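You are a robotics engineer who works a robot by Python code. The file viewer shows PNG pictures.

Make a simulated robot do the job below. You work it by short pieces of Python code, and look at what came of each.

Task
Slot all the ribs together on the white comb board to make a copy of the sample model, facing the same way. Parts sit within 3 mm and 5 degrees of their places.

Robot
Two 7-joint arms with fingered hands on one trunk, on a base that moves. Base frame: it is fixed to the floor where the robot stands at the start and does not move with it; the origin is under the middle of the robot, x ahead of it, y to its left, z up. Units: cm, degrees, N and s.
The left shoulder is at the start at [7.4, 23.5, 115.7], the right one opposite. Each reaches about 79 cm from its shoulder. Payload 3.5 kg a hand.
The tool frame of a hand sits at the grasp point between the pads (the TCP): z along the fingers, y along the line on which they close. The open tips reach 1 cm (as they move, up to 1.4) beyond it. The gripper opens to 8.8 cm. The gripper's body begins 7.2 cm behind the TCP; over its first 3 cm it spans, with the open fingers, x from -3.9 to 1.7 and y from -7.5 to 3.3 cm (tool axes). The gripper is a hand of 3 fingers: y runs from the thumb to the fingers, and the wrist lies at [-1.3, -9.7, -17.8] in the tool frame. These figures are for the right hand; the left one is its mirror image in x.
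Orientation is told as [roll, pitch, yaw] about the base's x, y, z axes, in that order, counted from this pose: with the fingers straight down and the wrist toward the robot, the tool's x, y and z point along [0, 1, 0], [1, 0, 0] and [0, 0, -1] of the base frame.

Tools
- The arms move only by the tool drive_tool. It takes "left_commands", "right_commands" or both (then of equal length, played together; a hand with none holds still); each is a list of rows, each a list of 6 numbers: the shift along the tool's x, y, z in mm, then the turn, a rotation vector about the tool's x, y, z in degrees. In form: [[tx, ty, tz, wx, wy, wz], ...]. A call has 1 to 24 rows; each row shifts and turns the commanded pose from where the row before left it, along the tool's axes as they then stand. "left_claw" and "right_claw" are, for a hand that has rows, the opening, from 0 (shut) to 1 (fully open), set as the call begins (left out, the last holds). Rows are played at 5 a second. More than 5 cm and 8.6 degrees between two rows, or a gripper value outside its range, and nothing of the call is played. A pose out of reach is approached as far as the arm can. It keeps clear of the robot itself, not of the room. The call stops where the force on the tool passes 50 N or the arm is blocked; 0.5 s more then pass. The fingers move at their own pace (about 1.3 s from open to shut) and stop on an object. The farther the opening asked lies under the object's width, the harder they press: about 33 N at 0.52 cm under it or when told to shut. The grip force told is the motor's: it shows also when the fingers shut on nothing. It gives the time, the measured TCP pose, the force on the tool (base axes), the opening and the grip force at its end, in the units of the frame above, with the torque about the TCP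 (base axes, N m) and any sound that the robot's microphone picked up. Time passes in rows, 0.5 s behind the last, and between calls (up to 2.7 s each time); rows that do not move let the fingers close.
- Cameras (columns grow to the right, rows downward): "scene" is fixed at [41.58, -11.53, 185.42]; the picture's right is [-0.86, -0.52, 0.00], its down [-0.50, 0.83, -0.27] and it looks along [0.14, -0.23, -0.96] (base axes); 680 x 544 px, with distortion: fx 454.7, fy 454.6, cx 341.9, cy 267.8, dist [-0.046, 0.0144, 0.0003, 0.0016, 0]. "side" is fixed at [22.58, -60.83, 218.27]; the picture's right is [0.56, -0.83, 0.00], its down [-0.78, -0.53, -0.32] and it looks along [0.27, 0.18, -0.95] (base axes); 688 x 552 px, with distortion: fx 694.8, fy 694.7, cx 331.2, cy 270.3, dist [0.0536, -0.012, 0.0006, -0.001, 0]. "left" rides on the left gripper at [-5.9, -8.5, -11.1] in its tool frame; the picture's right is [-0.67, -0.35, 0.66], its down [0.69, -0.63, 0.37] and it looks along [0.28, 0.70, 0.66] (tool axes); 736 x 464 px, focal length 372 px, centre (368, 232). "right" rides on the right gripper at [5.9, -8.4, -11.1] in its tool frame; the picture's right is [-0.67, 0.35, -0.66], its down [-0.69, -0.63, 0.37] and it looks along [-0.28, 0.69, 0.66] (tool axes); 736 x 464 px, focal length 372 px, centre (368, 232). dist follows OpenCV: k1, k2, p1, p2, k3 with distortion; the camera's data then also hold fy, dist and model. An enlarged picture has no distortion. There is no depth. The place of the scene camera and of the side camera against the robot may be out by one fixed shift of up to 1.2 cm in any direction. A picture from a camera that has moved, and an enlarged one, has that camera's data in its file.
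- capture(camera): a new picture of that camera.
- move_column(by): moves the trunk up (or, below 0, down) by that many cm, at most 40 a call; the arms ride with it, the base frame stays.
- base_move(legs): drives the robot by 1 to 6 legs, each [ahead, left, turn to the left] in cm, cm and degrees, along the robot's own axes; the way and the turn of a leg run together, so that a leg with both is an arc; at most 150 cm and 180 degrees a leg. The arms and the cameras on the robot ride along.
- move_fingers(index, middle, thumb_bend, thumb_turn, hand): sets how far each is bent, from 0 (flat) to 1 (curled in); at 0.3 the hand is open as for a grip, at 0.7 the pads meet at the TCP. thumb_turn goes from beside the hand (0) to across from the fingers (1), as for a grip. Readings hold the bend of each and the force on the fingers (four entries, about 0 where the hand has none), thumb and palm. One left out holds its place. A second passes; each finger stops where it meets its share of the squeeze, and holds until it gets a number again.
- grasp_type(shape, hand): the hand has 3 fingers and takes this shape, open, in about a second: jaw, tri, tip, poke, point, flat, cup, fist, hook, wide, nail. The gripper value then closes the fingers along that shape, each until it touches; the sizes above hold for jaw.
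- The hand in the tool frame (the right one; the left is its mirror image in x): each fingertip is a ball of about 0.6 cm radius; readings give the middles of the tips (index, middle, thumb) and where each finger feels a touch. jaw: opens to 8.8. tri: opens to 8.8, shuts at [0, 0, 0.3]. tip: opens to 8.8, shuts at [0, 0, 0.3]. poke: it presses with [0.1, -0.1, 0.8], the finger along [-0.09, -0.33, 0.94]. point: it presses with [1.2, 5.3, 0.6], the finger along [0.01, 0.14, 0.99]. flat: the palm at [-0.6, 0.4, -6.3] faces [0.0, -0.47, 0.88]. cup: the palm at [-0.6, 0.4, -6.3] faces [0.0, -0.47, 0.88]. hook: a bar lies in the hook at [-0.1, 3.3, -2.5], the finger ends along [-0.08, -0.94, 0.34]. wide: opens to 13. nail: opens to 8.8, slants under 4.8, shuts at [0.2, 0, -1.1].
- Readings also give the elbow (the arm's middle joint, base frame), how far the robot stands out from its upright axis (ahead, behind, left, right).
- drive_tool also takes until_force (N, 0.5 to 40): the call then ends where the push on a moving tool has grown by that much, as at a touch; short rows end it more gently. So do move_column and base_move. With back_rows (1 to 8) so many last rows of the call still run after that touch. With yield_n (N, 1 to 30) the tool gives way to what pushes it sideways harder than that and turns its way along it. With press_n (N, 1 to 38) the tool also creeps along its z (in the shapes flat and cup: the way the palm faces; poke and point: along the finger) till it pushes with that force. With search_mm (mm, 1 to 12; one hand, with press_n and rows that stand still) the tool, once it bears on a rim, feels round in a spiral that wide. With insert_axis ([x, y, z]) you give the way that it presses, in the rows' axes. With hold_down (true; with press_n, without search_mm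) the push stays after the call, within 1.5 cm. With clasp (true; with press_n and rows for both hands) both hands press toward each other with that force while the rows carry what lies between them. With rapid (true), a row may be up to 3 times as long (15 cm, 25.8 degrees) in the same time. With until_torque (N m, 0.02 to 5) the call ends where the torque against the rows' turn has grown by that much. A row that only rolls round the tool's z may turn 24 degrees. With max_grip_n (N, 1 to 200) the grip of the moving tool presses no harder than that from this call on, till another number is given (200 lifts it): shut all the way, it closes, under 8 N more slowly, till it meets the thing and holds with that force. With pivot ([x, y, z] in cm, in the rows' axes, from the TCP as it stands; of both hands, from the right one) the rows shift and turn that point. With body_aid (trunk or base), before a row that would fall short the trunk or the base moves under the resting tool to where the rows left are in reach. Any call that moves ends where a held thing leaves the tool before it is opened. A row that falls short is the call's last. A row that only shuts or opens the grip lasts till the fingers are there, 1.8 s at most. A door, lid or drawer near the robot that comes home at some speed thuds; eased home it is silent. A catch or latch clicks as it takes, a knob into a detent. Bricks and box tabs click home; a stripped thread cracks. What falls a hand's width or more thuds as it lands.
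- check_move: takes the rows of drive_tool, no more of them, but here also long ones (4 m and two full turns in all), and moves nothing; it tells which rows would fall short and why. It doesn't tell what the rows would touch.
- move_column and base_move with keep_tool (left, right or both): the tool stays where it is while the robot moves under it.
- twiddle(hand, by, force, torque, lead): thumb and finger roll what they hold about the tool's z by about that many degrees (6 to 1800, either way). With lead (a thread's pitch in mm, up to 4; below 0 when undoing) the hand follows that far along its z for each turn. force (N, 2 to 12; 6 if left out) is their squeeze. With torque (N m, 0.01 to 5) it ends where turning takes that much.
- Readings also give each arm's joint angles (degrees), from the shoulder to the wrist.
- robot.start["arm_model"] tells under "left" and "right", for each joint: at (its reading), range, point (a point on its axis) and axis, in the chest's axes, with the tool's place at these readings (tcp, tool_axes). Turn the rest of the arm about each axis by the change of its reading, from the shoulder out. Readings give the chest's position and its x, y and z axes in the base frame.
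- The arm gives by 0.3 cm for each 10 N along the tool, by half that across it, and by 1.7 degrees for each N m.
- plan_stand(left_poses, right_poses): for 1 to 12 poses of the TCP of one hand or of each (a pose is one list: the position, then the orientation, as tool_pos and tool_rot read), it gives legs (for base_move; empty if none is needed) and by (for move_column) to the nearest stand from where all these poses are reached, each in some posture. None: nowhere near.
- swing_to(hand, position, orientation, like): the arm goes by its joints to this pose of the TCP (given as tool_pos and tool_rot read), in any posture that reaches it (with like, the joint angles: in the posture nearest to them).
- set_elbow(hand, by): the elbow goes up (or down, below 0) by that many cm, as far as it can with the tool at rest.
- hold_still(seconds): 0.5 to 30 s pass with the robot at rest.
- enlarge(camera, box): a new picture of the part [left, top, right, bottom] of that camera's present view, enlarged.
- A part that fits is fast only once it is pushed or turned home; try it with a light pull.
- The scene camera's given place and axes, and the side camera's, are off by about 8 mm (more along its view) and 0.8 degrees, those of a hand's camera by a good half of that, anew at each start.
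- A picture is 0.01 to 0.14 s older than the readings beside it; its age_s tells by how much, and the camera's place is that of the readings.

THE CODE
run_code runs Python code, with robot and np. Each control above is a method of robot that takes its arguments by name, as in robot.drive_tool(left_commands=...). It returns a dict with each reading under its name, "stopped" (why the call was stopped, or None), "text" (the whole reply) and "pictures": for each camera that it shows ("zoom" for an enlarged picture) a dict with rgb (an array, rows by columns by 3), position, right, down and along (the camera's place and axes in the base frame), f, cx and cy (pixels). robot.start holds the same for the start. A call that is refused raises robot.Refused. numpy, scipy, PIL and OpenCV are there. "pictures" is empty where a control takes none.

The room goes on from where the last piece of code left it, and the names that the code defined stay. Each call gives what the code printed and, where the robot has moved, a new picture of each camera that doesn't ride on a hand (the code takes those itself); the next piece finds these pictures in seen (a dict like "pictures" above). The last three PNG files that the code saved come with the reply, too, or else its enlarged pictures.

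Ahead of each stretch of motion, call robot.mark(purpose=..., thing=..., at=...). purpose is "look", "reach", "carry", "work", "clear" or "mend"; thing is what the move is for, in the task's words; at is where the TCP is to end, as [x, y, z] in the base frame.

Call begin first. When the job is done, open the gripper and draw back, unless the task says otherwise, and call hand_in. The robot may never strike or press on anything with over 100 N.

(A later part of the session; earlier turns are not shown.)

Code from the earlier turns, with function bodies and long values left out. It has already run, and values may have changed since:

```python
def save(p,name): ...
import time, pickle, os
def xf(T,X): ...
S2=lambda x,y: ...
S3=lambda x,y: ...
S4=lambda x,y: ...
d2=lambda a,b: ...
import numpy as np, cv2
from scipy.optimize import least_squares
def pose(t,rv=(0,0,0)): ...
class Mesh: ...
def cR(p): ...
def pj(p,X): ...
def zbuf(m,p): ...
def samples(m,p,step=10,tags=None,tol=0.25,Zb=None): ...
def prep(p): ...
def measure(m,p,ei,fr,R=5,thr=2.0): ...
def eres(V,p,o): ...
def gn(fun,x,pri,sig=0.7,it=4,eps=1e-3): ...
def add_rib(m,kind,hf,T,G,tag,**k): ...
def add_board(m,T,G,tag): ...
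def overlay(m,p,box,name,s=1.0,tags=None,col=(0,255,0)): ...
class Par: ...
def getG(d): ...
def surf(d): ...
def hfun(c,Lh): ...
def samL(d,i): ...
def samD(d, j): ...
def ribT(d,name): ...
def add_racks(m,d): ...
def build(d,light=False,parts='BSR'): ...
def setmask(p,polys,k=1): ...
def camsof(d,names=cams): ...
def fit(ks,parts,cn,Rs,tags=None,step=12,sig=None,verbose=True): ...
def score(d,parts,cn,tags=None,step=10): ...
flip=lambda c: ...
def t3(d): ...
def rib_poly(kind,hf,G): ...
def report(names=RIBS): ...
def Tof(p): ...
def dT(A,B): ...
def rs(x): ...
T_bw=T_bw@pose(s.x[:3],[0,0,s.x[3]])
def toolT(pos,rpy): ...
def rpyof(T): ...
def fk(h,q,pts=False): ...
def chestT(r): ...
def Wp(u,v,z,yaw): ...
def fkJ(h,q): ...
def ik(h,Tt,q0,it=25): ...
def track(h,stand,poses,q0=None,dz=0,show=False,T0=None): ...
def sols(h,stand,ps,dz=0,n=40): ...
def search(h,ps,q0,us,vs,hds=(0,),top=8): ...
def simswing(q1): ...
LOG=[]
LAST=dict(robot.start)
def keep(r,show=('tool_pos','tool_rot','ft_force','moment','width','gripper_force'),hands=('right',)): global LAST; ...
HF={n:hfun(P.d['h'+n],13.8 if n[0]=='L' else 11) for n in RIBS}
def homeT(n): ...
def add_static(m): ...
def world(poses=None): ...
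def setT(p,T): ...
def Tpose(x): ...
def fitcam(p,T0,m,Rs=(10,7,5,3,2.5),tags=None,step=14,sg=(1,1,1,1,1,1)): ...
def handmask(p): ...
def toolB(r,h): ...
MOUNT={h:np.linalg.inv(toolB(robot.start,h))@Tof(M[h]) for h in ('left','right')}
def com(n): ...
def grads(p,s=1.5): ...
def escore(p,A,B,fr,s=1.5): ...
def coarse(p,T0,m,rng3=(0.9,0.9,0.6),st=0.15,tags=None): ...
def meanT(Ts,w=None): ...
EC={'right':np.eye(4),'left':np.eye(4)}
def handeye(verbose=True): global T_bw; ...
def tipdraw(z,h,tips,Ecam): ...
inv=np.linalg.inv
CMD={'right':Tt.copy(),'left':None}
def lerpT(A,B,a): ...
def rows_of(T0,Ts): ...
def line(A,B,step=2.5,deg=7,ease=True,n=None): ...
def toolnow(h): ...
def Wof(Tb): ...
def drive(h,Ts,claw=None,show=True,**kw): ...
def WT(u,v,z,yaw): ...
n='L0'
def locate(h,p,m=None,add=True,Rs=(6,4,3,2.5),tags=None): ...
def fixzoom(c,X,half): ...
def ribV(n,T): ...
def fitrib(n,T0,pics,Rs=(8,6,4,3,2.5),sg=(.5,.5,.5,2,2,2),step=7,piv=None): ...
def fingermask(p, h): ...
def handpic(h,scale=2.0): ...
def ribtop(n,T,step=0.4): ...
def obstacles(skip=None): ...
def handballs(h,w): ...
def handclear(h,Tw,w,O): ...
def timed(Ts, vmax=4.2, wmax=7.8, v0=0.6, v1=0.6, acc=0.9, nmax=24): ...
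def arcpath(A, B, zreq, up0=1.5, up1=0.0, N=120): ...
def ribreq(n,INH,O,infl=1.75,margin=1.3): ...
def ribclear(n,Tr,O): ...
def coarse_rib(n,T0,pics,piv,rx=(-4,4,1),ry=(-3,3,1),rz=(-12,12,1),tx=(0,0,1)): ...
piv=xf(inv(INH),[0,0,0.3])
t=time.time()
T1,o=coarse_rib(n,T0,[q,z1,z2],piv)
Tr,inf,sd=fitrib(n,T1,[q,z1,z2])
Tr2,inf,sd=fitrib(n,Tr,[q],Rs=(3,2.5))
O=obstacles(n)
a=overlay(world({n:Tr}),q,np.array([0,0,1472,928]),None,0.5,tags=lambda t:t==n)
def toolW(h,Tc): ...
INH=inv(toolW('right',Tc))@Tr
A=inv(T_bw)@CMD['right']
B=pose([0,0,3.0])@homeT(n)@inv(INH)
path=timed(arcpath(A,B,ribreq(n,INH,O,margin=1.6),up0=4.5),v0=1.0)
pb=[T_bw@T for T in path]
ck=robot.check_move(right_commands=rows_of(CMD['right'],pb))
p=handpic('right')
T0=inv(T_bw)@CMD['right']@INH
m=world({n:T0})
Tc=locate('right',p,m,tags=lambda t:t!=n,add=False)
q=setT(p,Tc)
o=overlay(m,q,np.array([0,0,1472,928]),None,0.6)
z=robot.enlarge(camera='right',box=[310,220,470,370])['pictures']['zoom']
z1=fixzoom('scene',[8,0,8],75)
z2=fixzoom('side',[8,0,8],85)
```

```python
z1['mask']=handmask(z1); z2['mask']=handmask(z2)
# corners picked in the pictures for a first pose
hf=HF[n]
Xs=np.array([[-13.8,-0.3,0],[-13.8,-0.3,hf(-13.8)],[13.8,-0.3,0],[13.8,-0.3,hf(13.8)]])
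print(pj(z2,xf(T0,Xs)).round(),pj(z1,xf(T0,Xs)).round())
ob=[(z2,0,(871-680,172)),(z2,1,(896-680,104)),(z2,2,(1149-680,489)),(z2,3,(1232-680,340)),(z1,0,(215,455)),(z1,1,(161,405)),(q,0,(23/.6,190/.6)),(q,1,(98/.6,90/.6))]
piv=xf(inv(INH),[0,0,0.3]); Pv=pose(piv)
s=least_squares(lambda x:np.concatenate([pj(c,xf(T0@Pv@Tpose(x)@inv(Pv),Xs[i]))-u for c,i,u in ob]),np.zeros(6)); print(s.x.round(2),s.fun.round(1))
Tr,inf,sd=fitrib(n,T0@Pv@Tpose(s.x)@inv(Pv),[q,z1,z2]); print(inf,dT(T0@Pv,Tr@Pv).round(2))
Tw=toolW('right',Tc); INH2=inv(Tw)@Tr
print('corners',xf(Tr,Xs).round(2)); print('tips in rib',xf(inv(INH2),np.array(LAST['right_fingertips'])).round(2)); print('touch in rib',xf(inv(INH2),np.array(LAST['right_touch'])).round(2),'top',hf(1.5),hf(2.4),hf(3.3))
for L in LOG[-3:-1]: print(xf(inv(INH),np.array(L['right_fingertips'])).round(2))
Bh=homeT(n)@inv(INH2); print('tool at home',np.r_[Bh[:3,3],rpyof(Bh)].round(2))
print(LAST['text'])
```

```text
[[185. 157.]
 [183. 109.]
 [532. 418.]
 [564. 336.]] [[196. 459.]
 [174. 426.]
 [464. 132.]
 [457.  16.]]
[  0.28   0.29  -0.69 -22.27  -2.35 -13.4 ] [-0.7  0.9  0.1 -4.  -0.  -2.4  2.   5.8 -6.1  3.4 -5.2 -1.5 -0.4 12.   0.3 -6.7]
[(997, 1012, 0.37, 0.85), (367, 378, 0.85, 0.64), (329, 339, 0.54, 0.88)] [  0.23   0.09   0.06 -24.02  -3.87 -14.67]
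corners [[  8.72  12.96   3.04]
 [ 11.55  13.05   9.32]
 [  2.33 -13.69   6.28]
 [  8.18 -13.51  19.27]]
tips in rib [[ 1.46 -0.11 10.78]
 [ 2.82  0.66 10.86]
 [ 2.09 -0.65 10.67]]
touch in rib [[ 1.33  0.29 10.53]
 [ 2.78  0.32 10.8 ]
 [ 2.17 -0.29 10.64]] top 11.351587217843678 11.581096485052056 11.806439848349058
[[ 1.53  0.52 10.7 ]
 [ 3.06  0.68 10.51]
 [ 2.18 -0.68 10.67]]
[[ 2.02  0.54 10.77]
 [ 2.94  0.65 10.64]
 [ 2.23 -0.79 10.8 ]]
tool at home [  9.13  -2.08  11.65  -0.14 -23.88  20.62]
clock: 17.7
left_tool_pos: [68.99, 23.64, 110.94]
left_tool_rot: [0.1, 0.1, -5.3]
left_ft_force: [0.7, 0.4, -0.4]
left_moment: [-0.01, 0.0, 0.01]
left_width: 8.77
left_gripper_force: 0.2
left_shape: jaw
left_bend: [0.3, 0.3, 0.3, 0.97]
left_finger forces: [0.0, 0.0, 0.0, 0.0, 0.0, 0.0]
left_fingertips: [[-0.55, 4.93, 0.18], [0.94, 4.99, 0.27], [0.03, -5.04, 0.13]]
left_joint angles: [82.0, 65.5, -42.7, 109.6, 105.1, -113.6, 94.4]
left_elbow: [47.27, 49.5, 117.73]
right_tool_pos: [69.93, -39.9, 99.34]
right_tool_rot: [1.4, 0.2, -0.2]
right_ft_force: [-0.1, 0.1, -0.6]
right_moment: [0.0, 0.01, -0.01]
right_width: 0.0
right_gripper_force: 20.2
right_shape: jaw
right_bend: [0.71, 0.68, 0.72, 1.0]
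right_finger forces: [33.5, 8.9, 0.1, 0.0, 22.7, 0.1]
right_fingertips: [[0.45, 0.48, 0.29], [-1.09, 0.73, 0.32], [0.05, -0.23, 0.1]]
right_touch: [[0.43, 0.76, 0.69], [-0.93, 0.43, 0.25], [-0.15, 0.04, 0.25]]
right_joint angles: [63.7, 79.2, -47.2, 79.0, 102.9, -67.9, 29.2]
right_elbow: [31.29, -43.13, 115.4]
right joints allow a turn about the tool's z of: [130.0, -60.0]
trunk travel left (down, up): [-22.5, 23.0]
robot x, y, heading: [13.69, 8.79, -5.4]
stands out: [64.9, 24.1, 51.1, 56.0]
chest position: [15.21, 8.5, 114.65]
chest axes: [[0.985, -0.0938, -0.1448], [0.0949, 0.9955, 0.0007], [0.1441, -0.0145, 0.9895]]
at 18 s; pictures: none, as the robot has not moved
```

```python
INH=INH2; O=obstacles(n)
Tw_cmd=inv(T_bw)@CMD['right']; Dc=inv(Tw)@Tw_cmd     # commanded pose against the true one
Rg=pose([0,0,2.5])@homeT(n)
path=[]
for a in np.linspace(0,1,40):
    Tt_=lerpT(Tw,Rg@inv(INH),a); zmin=xf(Tt_@INH,Xs[[0,2]])[:,2].min(); Tt_[2,3]+=max(0,3.04+0.26*min(1,a*3)-zmin); path.append(Tt_@Dc)
path=timed(path,vmax=3,wmax=4.5,v0=0.8,v1=0.8)
print(len(path),[round(float(ribclear(n,T@inv(Dc)@INH,O)),1) for T in path])
pb=[T_bw@T for T in path]; ck=robot.check_move(right_commands=rows_of(CMD['right'],pb)); print(ck['text'][:100])
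robot.mark(purpose='mend',thing='light rib that turned in the grip',at=list(pb[-1][:3,3].round(1)))
def grip(r,h): print('  ff',r[h+'_finger forces'],'tips',r[h+'_fingertips'],'touch',r.get(h+'_touch'))
if ck['text'].startswith('every'):
    r=drive('right',pb); grip(r,'right')
    def look(h,n,INH,fix=True,Rs=(8,6,4,3,2.5),co=None):
        p=handpic(h); Tw0=inv(T_bw)@CMD[h]; T0=Tw0@INH; m=world({n:T0}); Tc=locate(h,p,m,tags=lambda t:t!=n,add=True,Rs=(8,6,4,3,2.5)); q=setT(p,Tc); Tw=toolW(h,Tc)
        T0=Tw@INH; pics=[q]
        if fix:
            c=xf(T0,[0,0,4])
            for cn,hs in (('scene',72),('side',80)):
                z=fixzoom(cn,c,hs); z['mask']=handmask(z); pics.append(z)
        piv=xf(inv(INH),[0,0,0.3])
        T1,o=coarse_rib(n,T0,pics,piv,**(co or dict(rx=(-4,4,1),ry=(-3,3,1),rz=(-6,6,1))))
        Tr,inf,sd=fitrib(n,T1,pics,Rs=Rs); Pv=pose(piv)
        print('coarse',o[0].round(2),'rib fit',inf,'moved in hand',dT(T0@Pv,Tr@Pv).round(2),'\n  rib against home',dT(homeT(n),Tr).round(2))
        return dict(Tw=Tw,Tr=Tr,INH=inv(Tw)@Tr,pics=pics,inf=inf)
    def show(L,n,name='c.png',all_=False):
        m=world({n:L['Tr']}); tg=None if all_ else (lambda t:t==n or t[0]=='B')
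        ims=[overlay(m,L['pics'][0],np.array([0,0,1472,928]),None,0.55,tags=tg)]
        for z in L['pics'][1:]: ims.append(overlay(m,z,np.array([0,0,680,544]),None,510/544,tags=tg))
        save(np.hstack([i[:508] for i in ims]),name)
    L=look('right',n,INH); show(L,n)
```

```text
9 [0.2, 0.3, 0.4, 0.5, 0.6, 0.6, 0.7, 0.7, 0.7]
every row is in reach
right fingertips at the last pose, as now bent (base frame): [[70.3, -39.2, 98
right ft_force=[0.6, -0.7, -0.5] moment=[-0.02, 0.01, 0.01] width=0.06 gripper_force=19.9 stopped= None
  at [  9.29  -2.12  14.26  -0.14 -24.15  20.59] off cmd (tool axes) [-0.12 -0.05 -0.12 -0.07 -0.06 -0.06] rows 9 t 19.8
  ff [22.0, 9.7, 0.1, 0.0, 22.2, 0.0] tips [[0.41, 0.4, 0.22], [-1.22, 0.73, 0.44], [0.01, -0.27, 0.16]] touch [[0.4, 0.57, 0.6], [-1.08, 0.39, 0.2], [-0.06, -0.06, 0.39]]
cam fit {'n': 797, 'tot': 1178, 'med': 0.37, 'in1': 0.84} tool in W [  9.24  -2.04  14.26   0.01 -24.03  20.64] minus predicted [-0.06  0.08  0.  ]
coarse [ 2.52 -1.   -2.    2.    0.  ] rib fit [(998, 1005, 0.26, 0.88), (266, 284, 0.27, 0.91), (300, 327, 0.34, 0.92)] moved in hand [ 0.08 -0.08 -0.01 -0.16 -1.46  2.8 ] 
  rib against home [ 0.26 -0.08  2.56 -0.06 -1.28  2.88]
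at 20 s; pictures: scene, side
```

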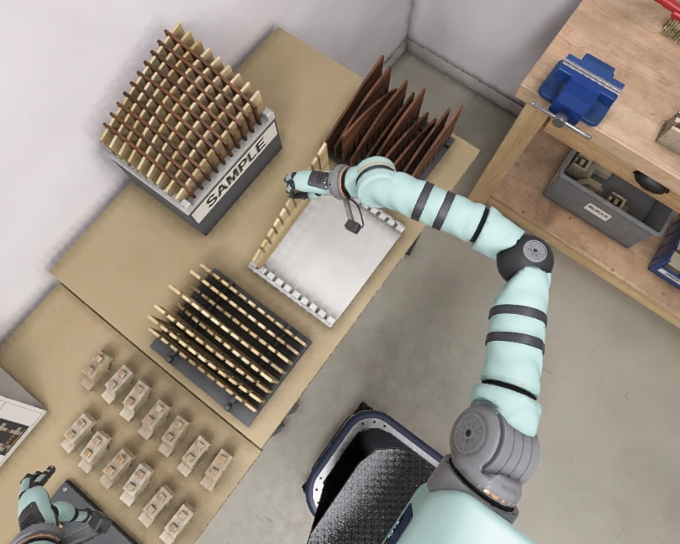

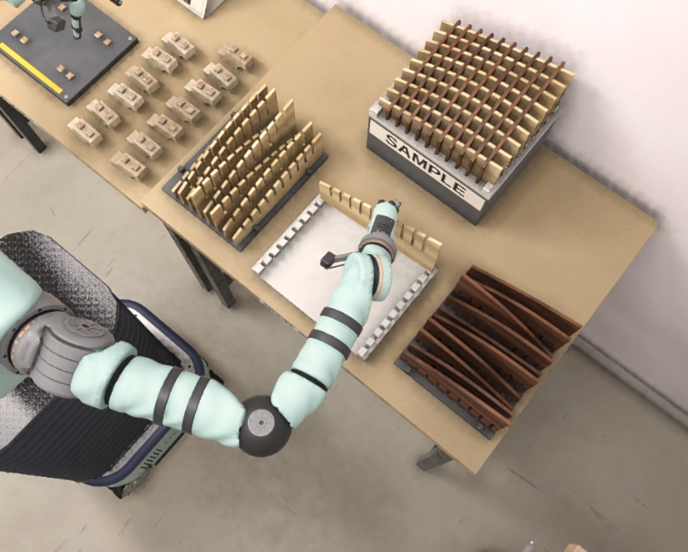

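```python
def goal(h,L,n,dz,dx=0,dy=0):
    # commanded pose (base) that brings the rib to dz above home
    return T_bw@(homeT(n)@pose([dx,dy,dz])@inv(L['Tr']))@inv(T_bw)@CMD[h]
def show(L,n,name='c.png',all_=False):
    m=world({n:L['Tr']}); tg=None if all_ else (lambda t:t==n or t[0]=='B')
    ims=[overlay(m,L['pics'][0],np.array([0,0,1472,928]),None,0.45,tags=tg)]
    for z in L['pics'][1:]: ims.append(overlay(m,z,np.array([0,0,680,544]),None,418/544,tags=tg))
    save(np.hstack([i[:416] for i in ims]),name)
INH=L['INH']; Tg=goal('right',L,n,2.05)
r=drive('right',line(CMD['right'],Tg,n=2)); grip(r,'right')
L=look('right',n,INH); show(L,n)
```

```text
right ft_force=[-0.3, 0.5, 0.2] moment=[0.13, 0.02, -0.01] width=0.13 gripper_force=19.9 stopped= None
  at [  9.29  -1.87  13.73   1.57 -24.61  16.95] off cmd (tool axes) [ 0.08  0.04 -0.1  -0.06  0.26  0.14] rows 2 t 20.6
  ff [37.7, 11.6, 0.0, 0.0, 19.6, 0.0] tips [[0.55, 0.12, 0.1], [-1.04, 0.72, 0.37], [-0.08, -0.24, -0.02]] touch [[0.49, 0.21, 0.48], [-1.13, 0.45, 0.22], [-0.17, 0.09, 0.22]]
cam fit {'n': 789, 'tot': 923, 'med': 0.39, 'in1': 0.86} tool in W [  9.18  -1.85  13.81   1.56 -24.63  16.97] minus predicted [-0.11  0.03  0.08]
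coarse [ 2.54  0.   -2.    5.    0.  ] rib fit [(1051, 1067, 0.33, 0.85), (248, 267, 0.32, 0.9), (296, 324, 0.27, 0.89)] moved in hand [ 0.06  0.01 -0.06 -0.01 -1.21  4.93] 
  rib against home [ 0.06 -0.17  2.07  0.05 -0.97  4.78]
at 21 s; pictures: scene, side, c.png
```

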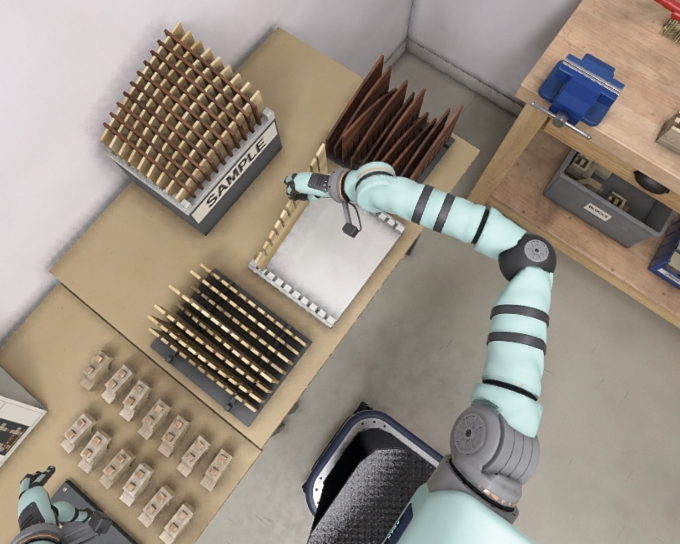

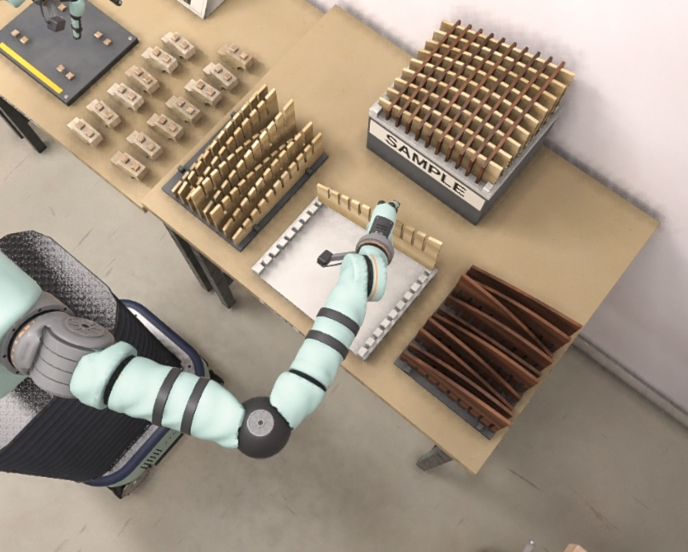

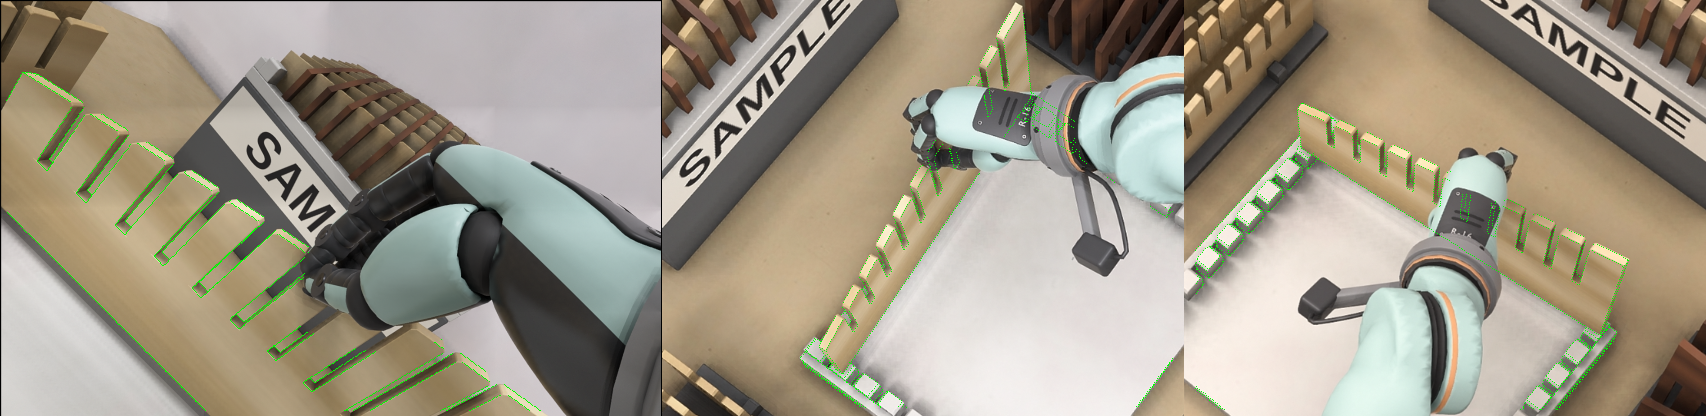

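```python
INH=L['INH']
r=drive('right',[CMD['right']]*3,max_grip_n=8); grip(r,'right'); print(r['right_bend'])
L=look('right',n,INH,co=dict(rx=(-6,6,1),ry=(-3,3,1),rz=(-8,8,1)))
print(xf(inv(L['INH']),np.array(LAST['right_fingertips'])).round(2))
z=robot.enlarge(camera='right',box=[310,220,470,370])['pictures']['zoom']; z1=fixzoom('scene',L['Tw'][:3,3],25); z2=fixzoom('side',L['Tw'][:3,3],30)
save((255*(np.hstack([cv2.resize(a['rgb'],(600,int(600*a['rgb'].shape[0]/a['rgb'].shape[1])))[:375] for a in (z,z1,z2)])/255.)**0.65).astype(np.uint8),'c.png')
```

```text
right ft_force=[0.0, 0.3, -1.0] moment=[-0.01, 0.01, -0.05] width=0.06 gripper_force=8.7 stopped= None
  at [  9.31  -1.9   13.69   1.42 -24.53  17.03] off cmd (tool axes) [ 0.04  0.03 -0.06  0.02  0.15  0.06] rows 3 t 21.7
  ff [3.6, 8.1, 0.0, 0.1, 8.3, 0.0] tips [[0.55, -0.01, 0.02], [-0.95, 0.68, 0.44], [-0.1, -0.42, 0.22]] touch [[0.19, 0.11, 0.07], [-0.68, 0.35, 0.28], [-0.34, -0.14, 0.2]]
[0.73, 0.69, 0.71, 1.0]
cam fit {'n': 796, 'tot': 919, 'med': 0.38, 'in1': 0.87} tool in W [  9.19  -1.86  13.77   1.41 -24.54  17.04] minus predicted [-0.11  0.04  0.08]
coarse [ 0.64  6.    3.   -7.    0.  ] rib fit [(211, 943, 1.28, 0.39), (120, 255, 1.17, 0.44), (110, 274, 1.11, 0.45)] moved in hand [-0.03  0.02  0.02  5.71  2.74 -7.5 ] 
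  rib against home [-0.42  1.15  2.22  5.66  1.86 -2.66]
[[ 1.46 -0.58 10.9 ]
 [ 2.59  0.68 10.69]
 [ 2.18 -0.66 10.57]]
at 22 s; pictures: scene, side, c.png
```

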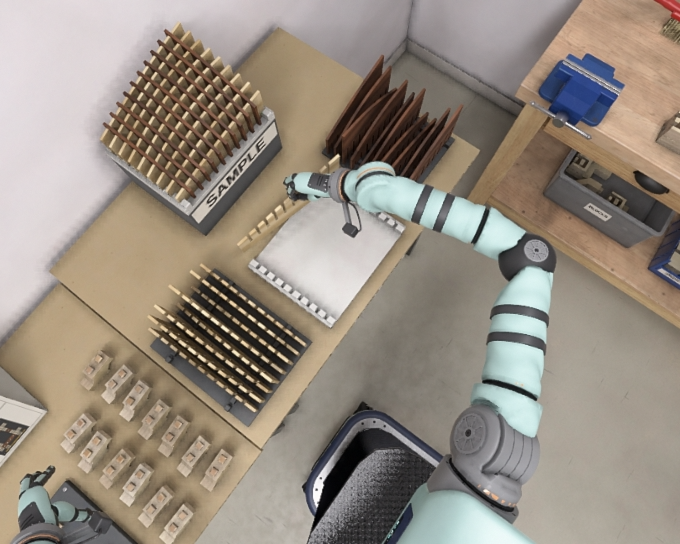

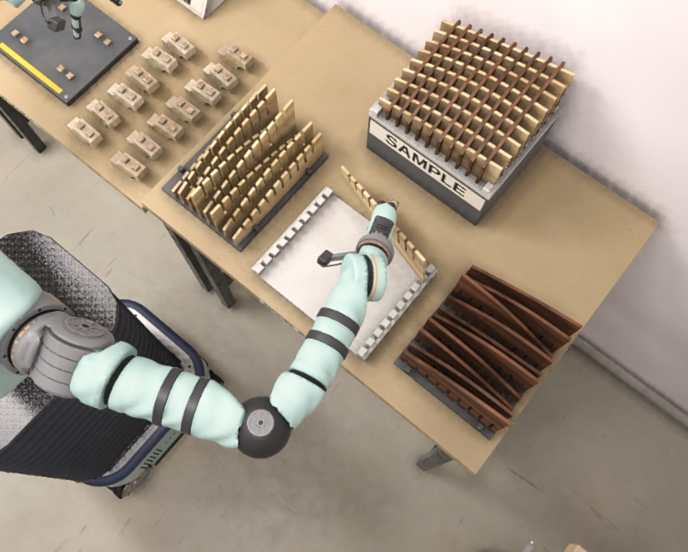

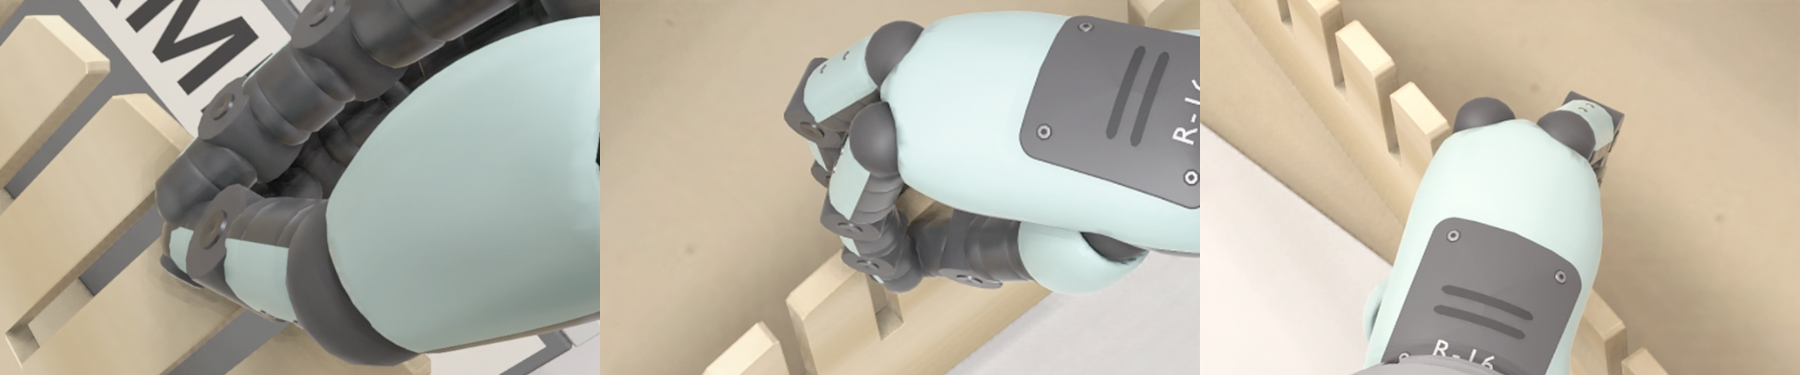

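```python
def refit(L,n,INH0,co,Rs=(10,8,6,4,3,2.5)):
    T0=L['Tw']@INH0; piv=xf(inv(INH0),[0,0,0.3]); Pv=pose(piv)
    T1,o=coarse_rib(n,T0,L['pics'],piv,**co); T1,o=coarse_rib(n,T1,L['pics'],piv,rx=(-2,2,1),ry=(-2,2,1),rz=(-2,2,1),tx=(-.3,.3,.15))
    Tr,inf,sd=fitrib(n,T1,L['pics'],Rs=Rs)
    print('coarse',o[0].round(2),'rib fit',inf,'moved in hand',dT(T0@Pv,Tr@Pv).round(2),'\n  rib against home',dT(homeT(n),Tr).round(2))
    L.update(Tr=Tr,INH=inv(L['Tw'])@Tr,inf=inf); return L
L=refit(L,n,INH,dict(rx=(-6,22,2),ry=(-8,8,2),rz=(-34,-10,2))); show(L,n)
print('corners',xf(L['Tr'],Xs).round(2)); print('tips',xf(inv(L['INH']),np.array(LAST['right_fingertips'])).round(2),'touch',xf(inv(L['INH']),np.array(LAST['right_touch'])).round(2))
Bh=homeT(n)@inv(L['INH']); print('tool at home',np.r_[Bh[:3,3],rpyof(Bh)].round(2))
```

```text
coarse [ 2.04 -2.    0.   -1.    0.  ] rib fit [(769, 792, 0.29, 0.91), (187, 270, 0.98, 0.51), (168, 252, 1.08, 0.46)] moved in hand [  0.1    0.13  -0.09   5.99  -3.37 -24.46] 
  rib against home [  1.17   1.77   1.99   6.35  -4.2  -19.63]
corners [[ 15.76  11.89   2.03]
 [ 15.1   12.51   8.86]
 [  6.41 -14.04   3.49]
 [  5.04 -12.75  17.61]]
tips [[ 1.53 -0.82 11.08]
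 [ 2.22  0.7  10.73]
 [ 2.2  -0.71 10.66]] touch [[ 1.74 -0.5  11.03]
 [ 2.23  0.25 10.8 ]
 [ 2.25 -0.35 10.75]]
tool at home [  9.12  -1.97  11.83   8.45 -20.63  33.99]
at 22 s; pictures: c.png
```

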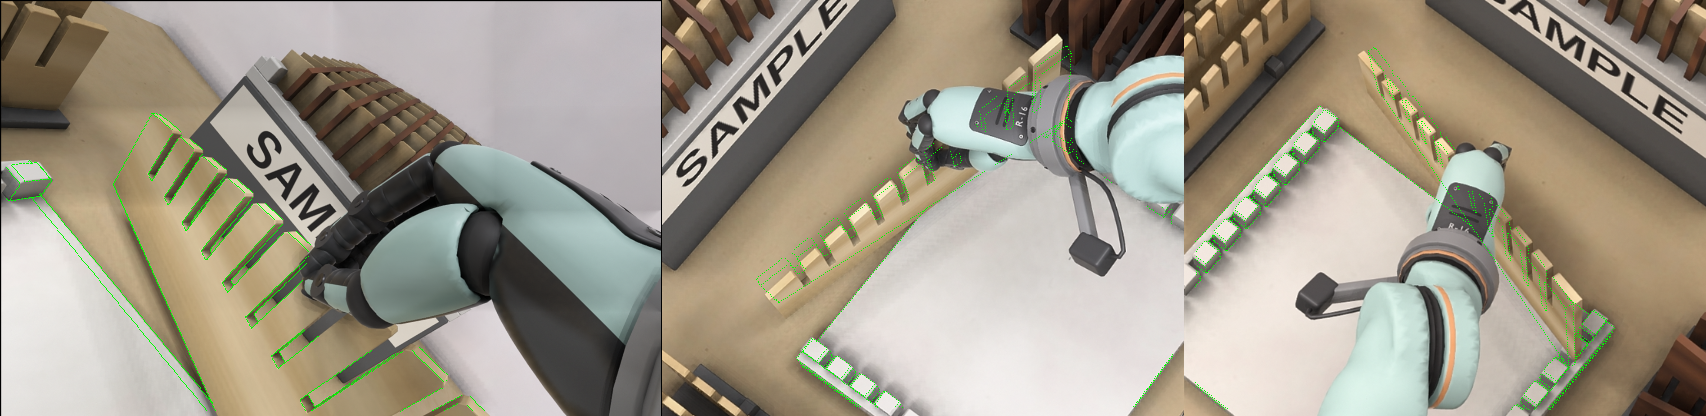

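```python
INH=L['INH']
r=robot.capture(camera='right'); print({k:v for k,v in r.items() if k!='pictures'}, r['pictures']['right']['age_s'])
L=look('right',n,INH,co=dict(rx=(-8,8,2),ry=(-4,4,2),rz=(-10,10,2))); show(L,n)
for q in L['pics']:
    T1,o=coarse_rib(n,L['Tr'],[q],xf(inv(INH),[0,0,.3]),rx=(-6,6,1),ry=(-3,3,1),rz=(-6,6,1)); Tr,inf,sd=fitrib(n,T1,[q]); print(inf,dT(homeT(n),Tr).round(2))
```

```text
{'stopped': None, 'text': 'taken', 'taken': ''} 0.027
cam fit {'n': 888, 'tot': 1093, 'med': 0.36, 'in1': 0.85} tool in W [  9.24  -1.91  13.77   1.47 -24.53  17.18] minus predicted [-0.06 -0.01  0.08]
coarse [2.31 0.   0.   0.   0.  ] rib fit [(771, 793, 0.28, 0.91), (186, 265, 1.01, 0.49), (172, 252, 1.38, 0.35)] moved in hand [-0.   -0.    0.   -0.   -0.   -0.01] 
  rib against home [  1.21   1.81   1.99   6.32  -4.16 -19.47]
[(771, 793, 0.28, 0.91)] [  1.2    1.81   1.99   6.31  -4.15 -19.46]
[(243, 266, 0.18, 0.84)] [  0.79   1.62   2.04   5.84  -2.67 -14.11]
[(237, 253, 0.12, 0.91)] [  0.95   1.73   1.98   6.15  -3.31 -16.36]
at 22 s; pictures: c.png
```

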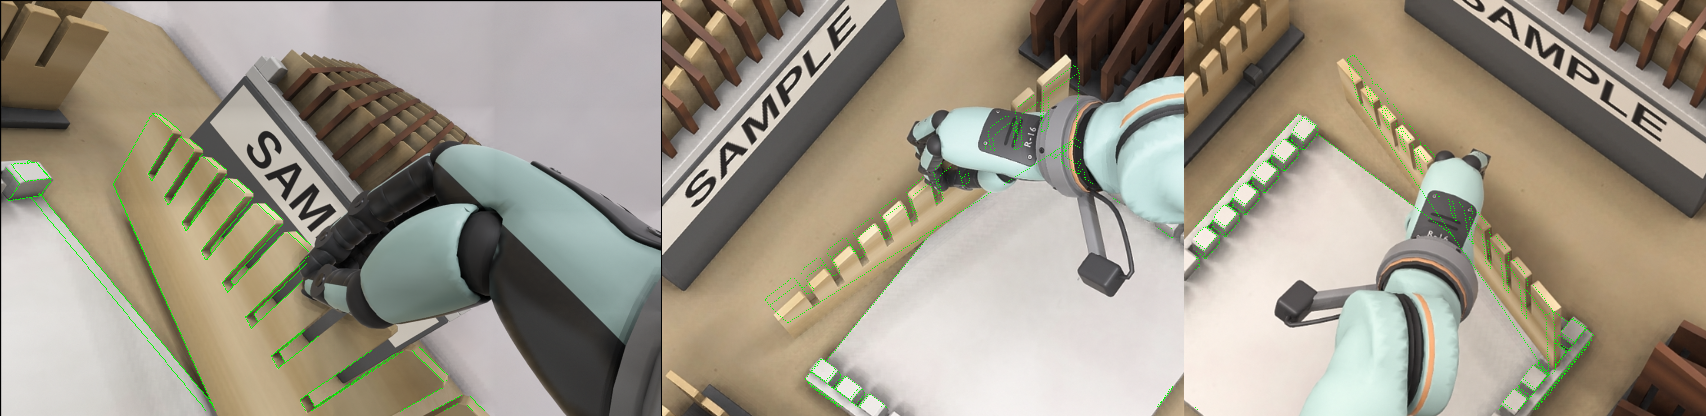

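```python
r=keep(robot.hold_still(seconds=1.5)); grip(r,'right'); print(r['right_bend'],r['clock'])
L=look('right',n,INH,co=dict(rx=(-10,10,2),ry=(-6,6,2),rz=(-14,14,2))); L=refit(L,n,L['INH'],dict(rx=(0,0,1),ry=(0,0,1),rz=(0,0,1))); show(L,n)
print('corners',xf(L['Tr'],Xs).round(2)); print('tips',xf(inv(L['INH']),np.array(LAST['right_fingertips'])).round(2),'touch',xf(inv(L['INH']),np.array(LAST['right_touch'])).round(2))
```

```text
right tool_pos=[69.84, -39.62, 98.41] tool_rot=[1.3, -24.6, 11.6] ft_force=[-0.4, -1.6, -1.1] moment=[0.0, 0.01, -0.01] width=0.05 gripper_force=8.5 stopped= None
  ff [7.2, 9.1, 0.0, 0.0, 7.5, 0.1] tips [[0.4, -0.16, 0.13], [-0.87, 0.75, 0.25], [-0.1, -0.42, 0.22]] touch [[0.15, 0.14, 0.22], [-0.72, 0.54, 0.32], [-0.18, -0.04, 0.22]]
[0.73, 0.69, 0.7, 1.0] 23.2
cam fit {'n': 891, 'tot': 1095, 'med': 0.37, 'in1': 0.84} tool in W [  9.24  -1.91  13.78   1.45 -24.53  17.18] minus predicted [-0.06 -0.01  0.09]
coarse [ 2.28 -2.    2.    2.    0.  ] rib fit [(821, 839, 0.3, 0.86), (245, 273, 0.27, 0.86), (242, 259, 0.29, 0.92)] moved in hand [ 0.05 -0.03 -0.02 -0.72  1.99  2.8 ] 
  rib against home [  0.79   1.67   2.     5.84  -2.22 -16.59]
coarse [2.66 0.   0.   0.   0.  ] rib fit [(821, 839, 0.3, 0.86), (245, 273, 0.27, 0.86), (242, 259, 0.29, 0.92)] moved in hand [ 0. -0. -0.  0. -0.  0.] 
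  rib against home [  0.79   1.67   2.     5.84  -2.22 -16.59]
corners [[ 14.94  12.51   2.44]
 [ 14.29  12.87   9.29]
 [  7.03 -13.92   3.09]
 [  5.68 -13.17  17.25]]
tips [[ 1.62 -0.78 10.91]
 [ 2.19  0.68 10.98]
 [ 2.14 -0.68 10.69]] touch [[ 1.66 -0.38 10.91]
 [ 2.15  0.45 10.86]
 [ 2.02 -0.34 10.81]]
at 23 s; pictures: scene, side, c.png
```

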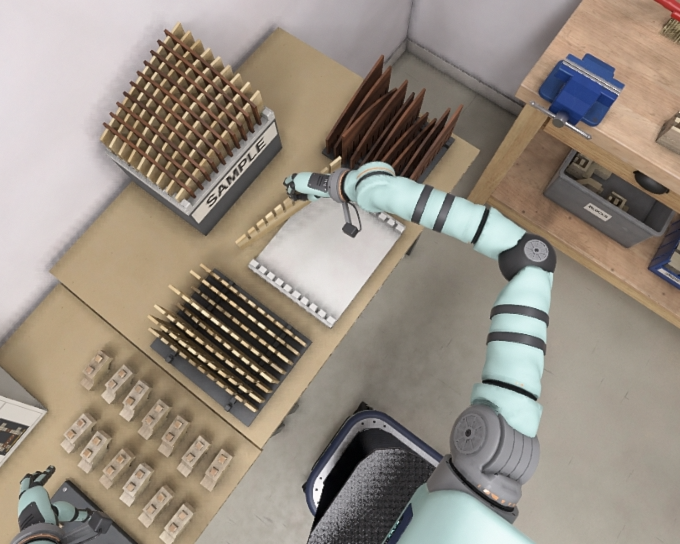

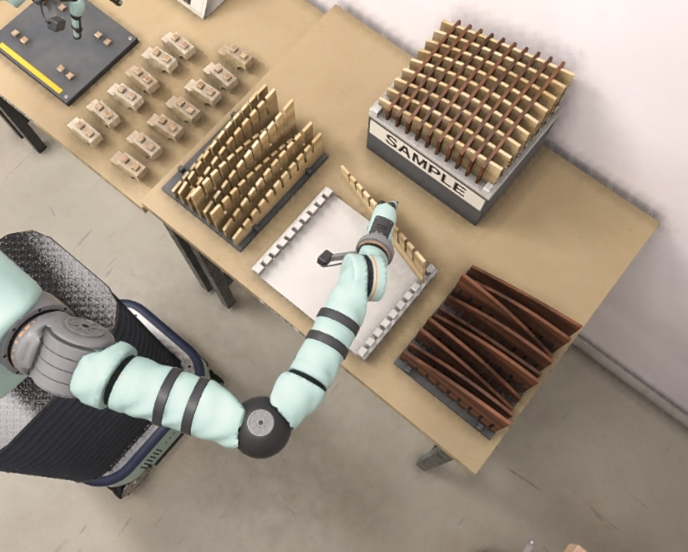

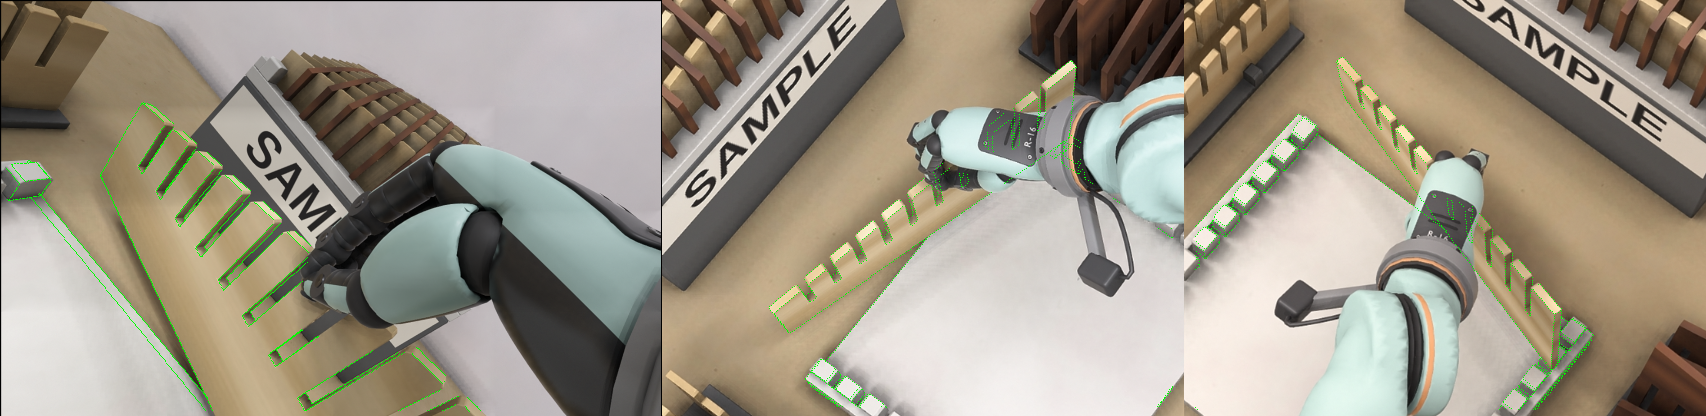

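```python
def ribpath(h,L,n,dz,zfloor=None,N=30,**kw):
    # commanded poses that take the measured rib to dz over home, its lower edge never under zfloor
    Lh=13.8 if n[0]=='L' else 11; Dc=inv(L['Tw'])@inv(T_bw)@CMD[h]; Bt=homeT(n)@pose([kw.get('dx',0),kw.get('dy',0),dz])@inv(L['INH']); out=[]
    z0=xf(L['Tr'],[[-Lh,0,0],[Lh,0,0]])[:,2].min()
    for a in np.linspace(0,1,N):
        T=lerpT(L['Tw'],Bt,a)
        if zfloor is not None:
            zmin=xf(T@L['INH'],[[-Lh,0,0],[Lh,0,0]])[:,2].min(); T[2,3]+=max(0,min(zfloor,z0+(zfloor-z0)*a*4)-zmin)
        out.append(T_bw@T@Dc)
    return out
INH=L['INH']; pb=timed(ribpath('right',L,n,2.25,zfloor=3.05),vmax=2,wmax=3,v0=0.5,v1=0.4,acc=0.5)
print(len(pb),[round(float(ribclear(n,inv(T_bw)@T@inv(CMD['right'])@T_bw@L['Tr'],O)),1) for T in pb],Wof(pb[-1]))
ck=robot.check_move(right_commands=rows_of(CMD['right'],pb)); print(ck['text'][:60])
r=drive('right',pb+[pb[-1]]); grip(r,'right')
L=look('right',n,INH); show(L,n)
```

```text
10 [0.5, 0.7, 0.9, 0.8, 0.4, 0.4, 0.4, 0.4, 0.4, 0.4] [  9.21  -1.92  13.94   6.03 -20.17  31.88]
every row is in reach
right fingertips at the last pose, as 
right ft_force=[-0.2, 0.2, 0.1] moment=[0.02, 0.01, 0.02] width=0.06 gripper_force=8.1 stopped= None
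  at [  9.17  -1.93  14.01   6.   -20.18  31.65] off cmd (tool axes) [ 0.02 -0.01 -0.08 -0.03 -0.11  0.21] rows 11 t 25.4
  ff [0.0, 6.4, 0.0, 0.0, 7.4, 0.0] tips [[0.37, 0.04, 0.12], [-0.96, 0.59, 0.32], [0.11, -0.39, 0.2]] touch [None, [-0.64, 0.43, 0.13], [-0.19, -0.08, 0.19]]
cam fit {'n': 1062, 'tot': 1119, 'med': 0.38, 'in1': 0.83} tool in W [  9.12  -1.95  14.1    6.11 -20.12  31.64] minus predicted [-0.05 -0.01  0.09]
coarse [ 1.41  4.   -2.   -6.    0.  ] rib fit [(475, 762, 1.06, 0.49), (233, 286, 1.16, 0.45), (191, 299, 1.15, 0.44)] moved in hand [ 0.04  0.15 -0.12  2.28 -1.38 -7.18] 
  rib against home [ 0.46  0.78  2.12  2.33 -1.52 -7.54]
at 25 s; pictures: scene, side, c.png
```

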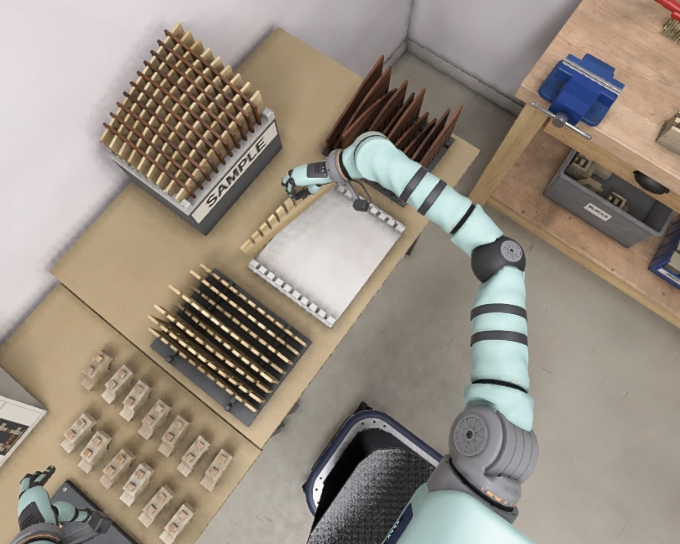

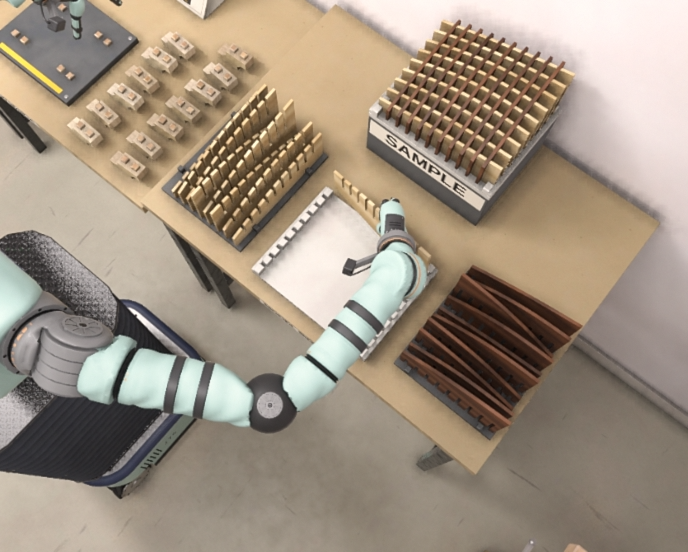

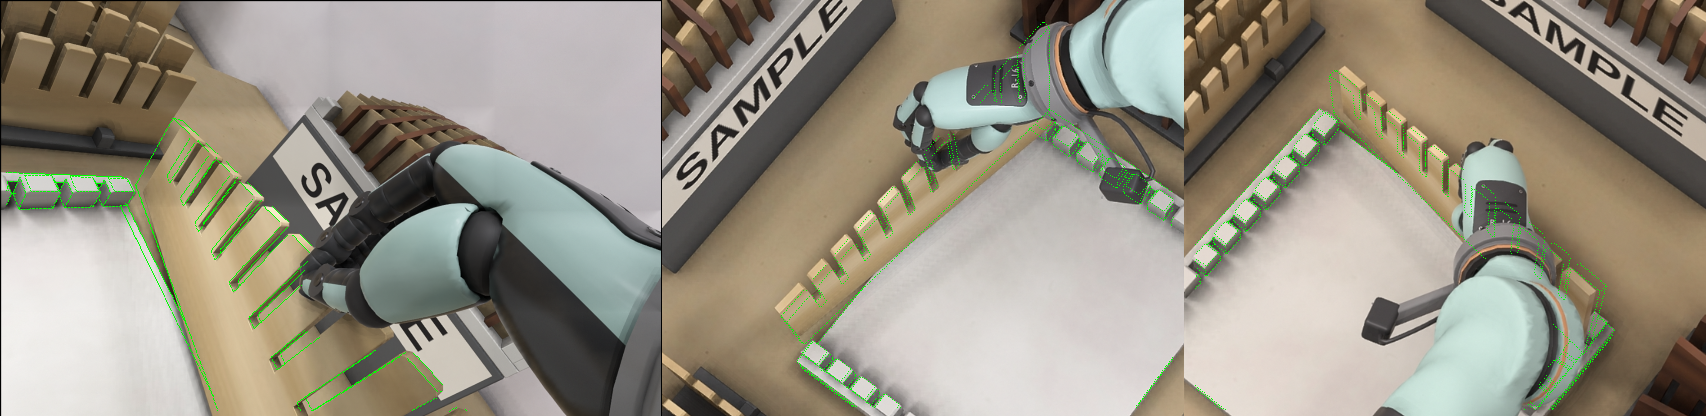

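```python
def percam(L,n,co=dict(rx=(-6,6,1),ry=(-4,4,1),rz=(-8,8,1))):
    out=[]
    for q in L['pics']:
        T1,o=coarse_rib(n,L['Tr'],[q],xf(inv(L['INH']),[0,0,.3]),**co); Tr,inf,sd=fitrib(n,T1,[q]); print(inf,dT(homeT(n),Tr).round(2)); out.append(Tr)
    return out
Ts=percam(L,n); L['Tr']=Ts[0]; L['INH']=inv(L['Tw'])@Ts[0]
print('corners',xf(L['Tr'],Xs).round(2)); print('tips',xf(inv(L['INH']),np.array(LAST['right_fingertips'])).round(2),LAST['right_bend'])
```

```text
[(707, 733, 0.31, 0.9)] [  0.69   0.48   2.14   0.99  -2.96 -11.14]
[(266, 291, 0.2, 0.83)] [  0.68   0.56   2.08   1.19  -2.92 -12.  ]
[(242, 293, 0.19, 0.83)] [  0.69   0.49   2.17   1.03  -2.97 -11.64]
corners [[ 12.46  12.89   2.24]
 [ 12.37  13.25   9.12]
 [  7.11 -14.16   3.61]
 [  6.94 -13.4   17.84]]
tips [[ 1.65 -0.67 11.05]
 [ 2.16  0.68 10.86]
 [ 2.07 -0.77 10.78]] [0.73, 0.7, 0.7, 1.0]
at 25 s; pictures: none, as the robot has not moved
```

```python
Tl=pose([0,0,1.3])@CMD['right']
r=drive('right',line(CMD['right'],Tl,n=4)+[Tl]*6); grip(r,'right')
L=look('right',n,INH,co=dict(rx=(-6,6,2),ry=(-6,4,2),rz=(-14,8,2))); Ts=percam(L,n,dict(rx=(-2,2,1),ry=(-2,2,1),rz=(-4,4,1))); 
print('corners',xf(L['Tr'],Xs).round(2)); print('tips',xf(inv(L['INH']),np.array(LAST['right_fingertips'])).round(2),LAST['right_bend'])
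```

```text
right ft_force=[0.4, 0.0, -1.1] moment=[-0.01, 0.03, -0.05] width=0.06 gripper_force=7.8 stopped= None
  at [  9.33  -1.83  15.36   6.03 -20.15  31.74] off cmd (tool axes) [ 0.02  0.19 -0.06  0.01 -0.05  0.13] rows 10 t 27.5
  ff [0.0, 6.3, 0.0, 0.1, 7.4, 0.1] tips [[0.37, 0.04, 0.12], [-0.96, 0.59, 0.32], [0.11, -0.39, 0.2]] touch [None, [-0.67, 0.4, 0.27], [-0.18, -0.09, 0.19]]
cam fit {'n': 1129, 'tot': 1230, 'med': 0.39, 'in1': 0.85} tool in W [  9.15  -1.92  15.45   6.06 -20.06  31.6 ] minus predicted [-0.18 -0.09  0.09]
coarse [  2.05   0.    -2.   -12.     0.  ] rib fit [(708, 721, 0.34, 0.91), (275, 302, 0.56, 0.82), (235, 295, 0.43, 0.76)] moved in hand [ -0.03   0.03  -0.06   1.17  -2.65 -11.46] 
  rib against home [  0.66   0.58   3.48   1.19  -2.86 -11.89]
[(710, 723, 0.3, 0.92)] [  0.66   0.57   3.48   1.19  -2.9  -11.89]
[(271, 297, 0.23, 0.86)] [  0.63   0.6    3.53   1.44  -2.95 -12.08]
[(232, 292, 0.24, 0.8)] [  0.66   0.56   3.64   1.41  -2.8  -11.9 ]
corners [[ 12.73  12.89   3.62]
 [ 12.63  13.25  10.5 ]
 [  7.04 -14.08   4.93]
 [  6.82 -13.35  19.15]]
tips [[ 1.65 -0.67 11.06]
 [ 2.15  0.68 10.87]
 [ 2.08 -0.77 10.8 ]] [0.73, 0.7, 0.7, 1.0]
at 28 s; pictures: scene, side, 270_zoom.png, 271_zoom.png, 272_zoom.png
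```

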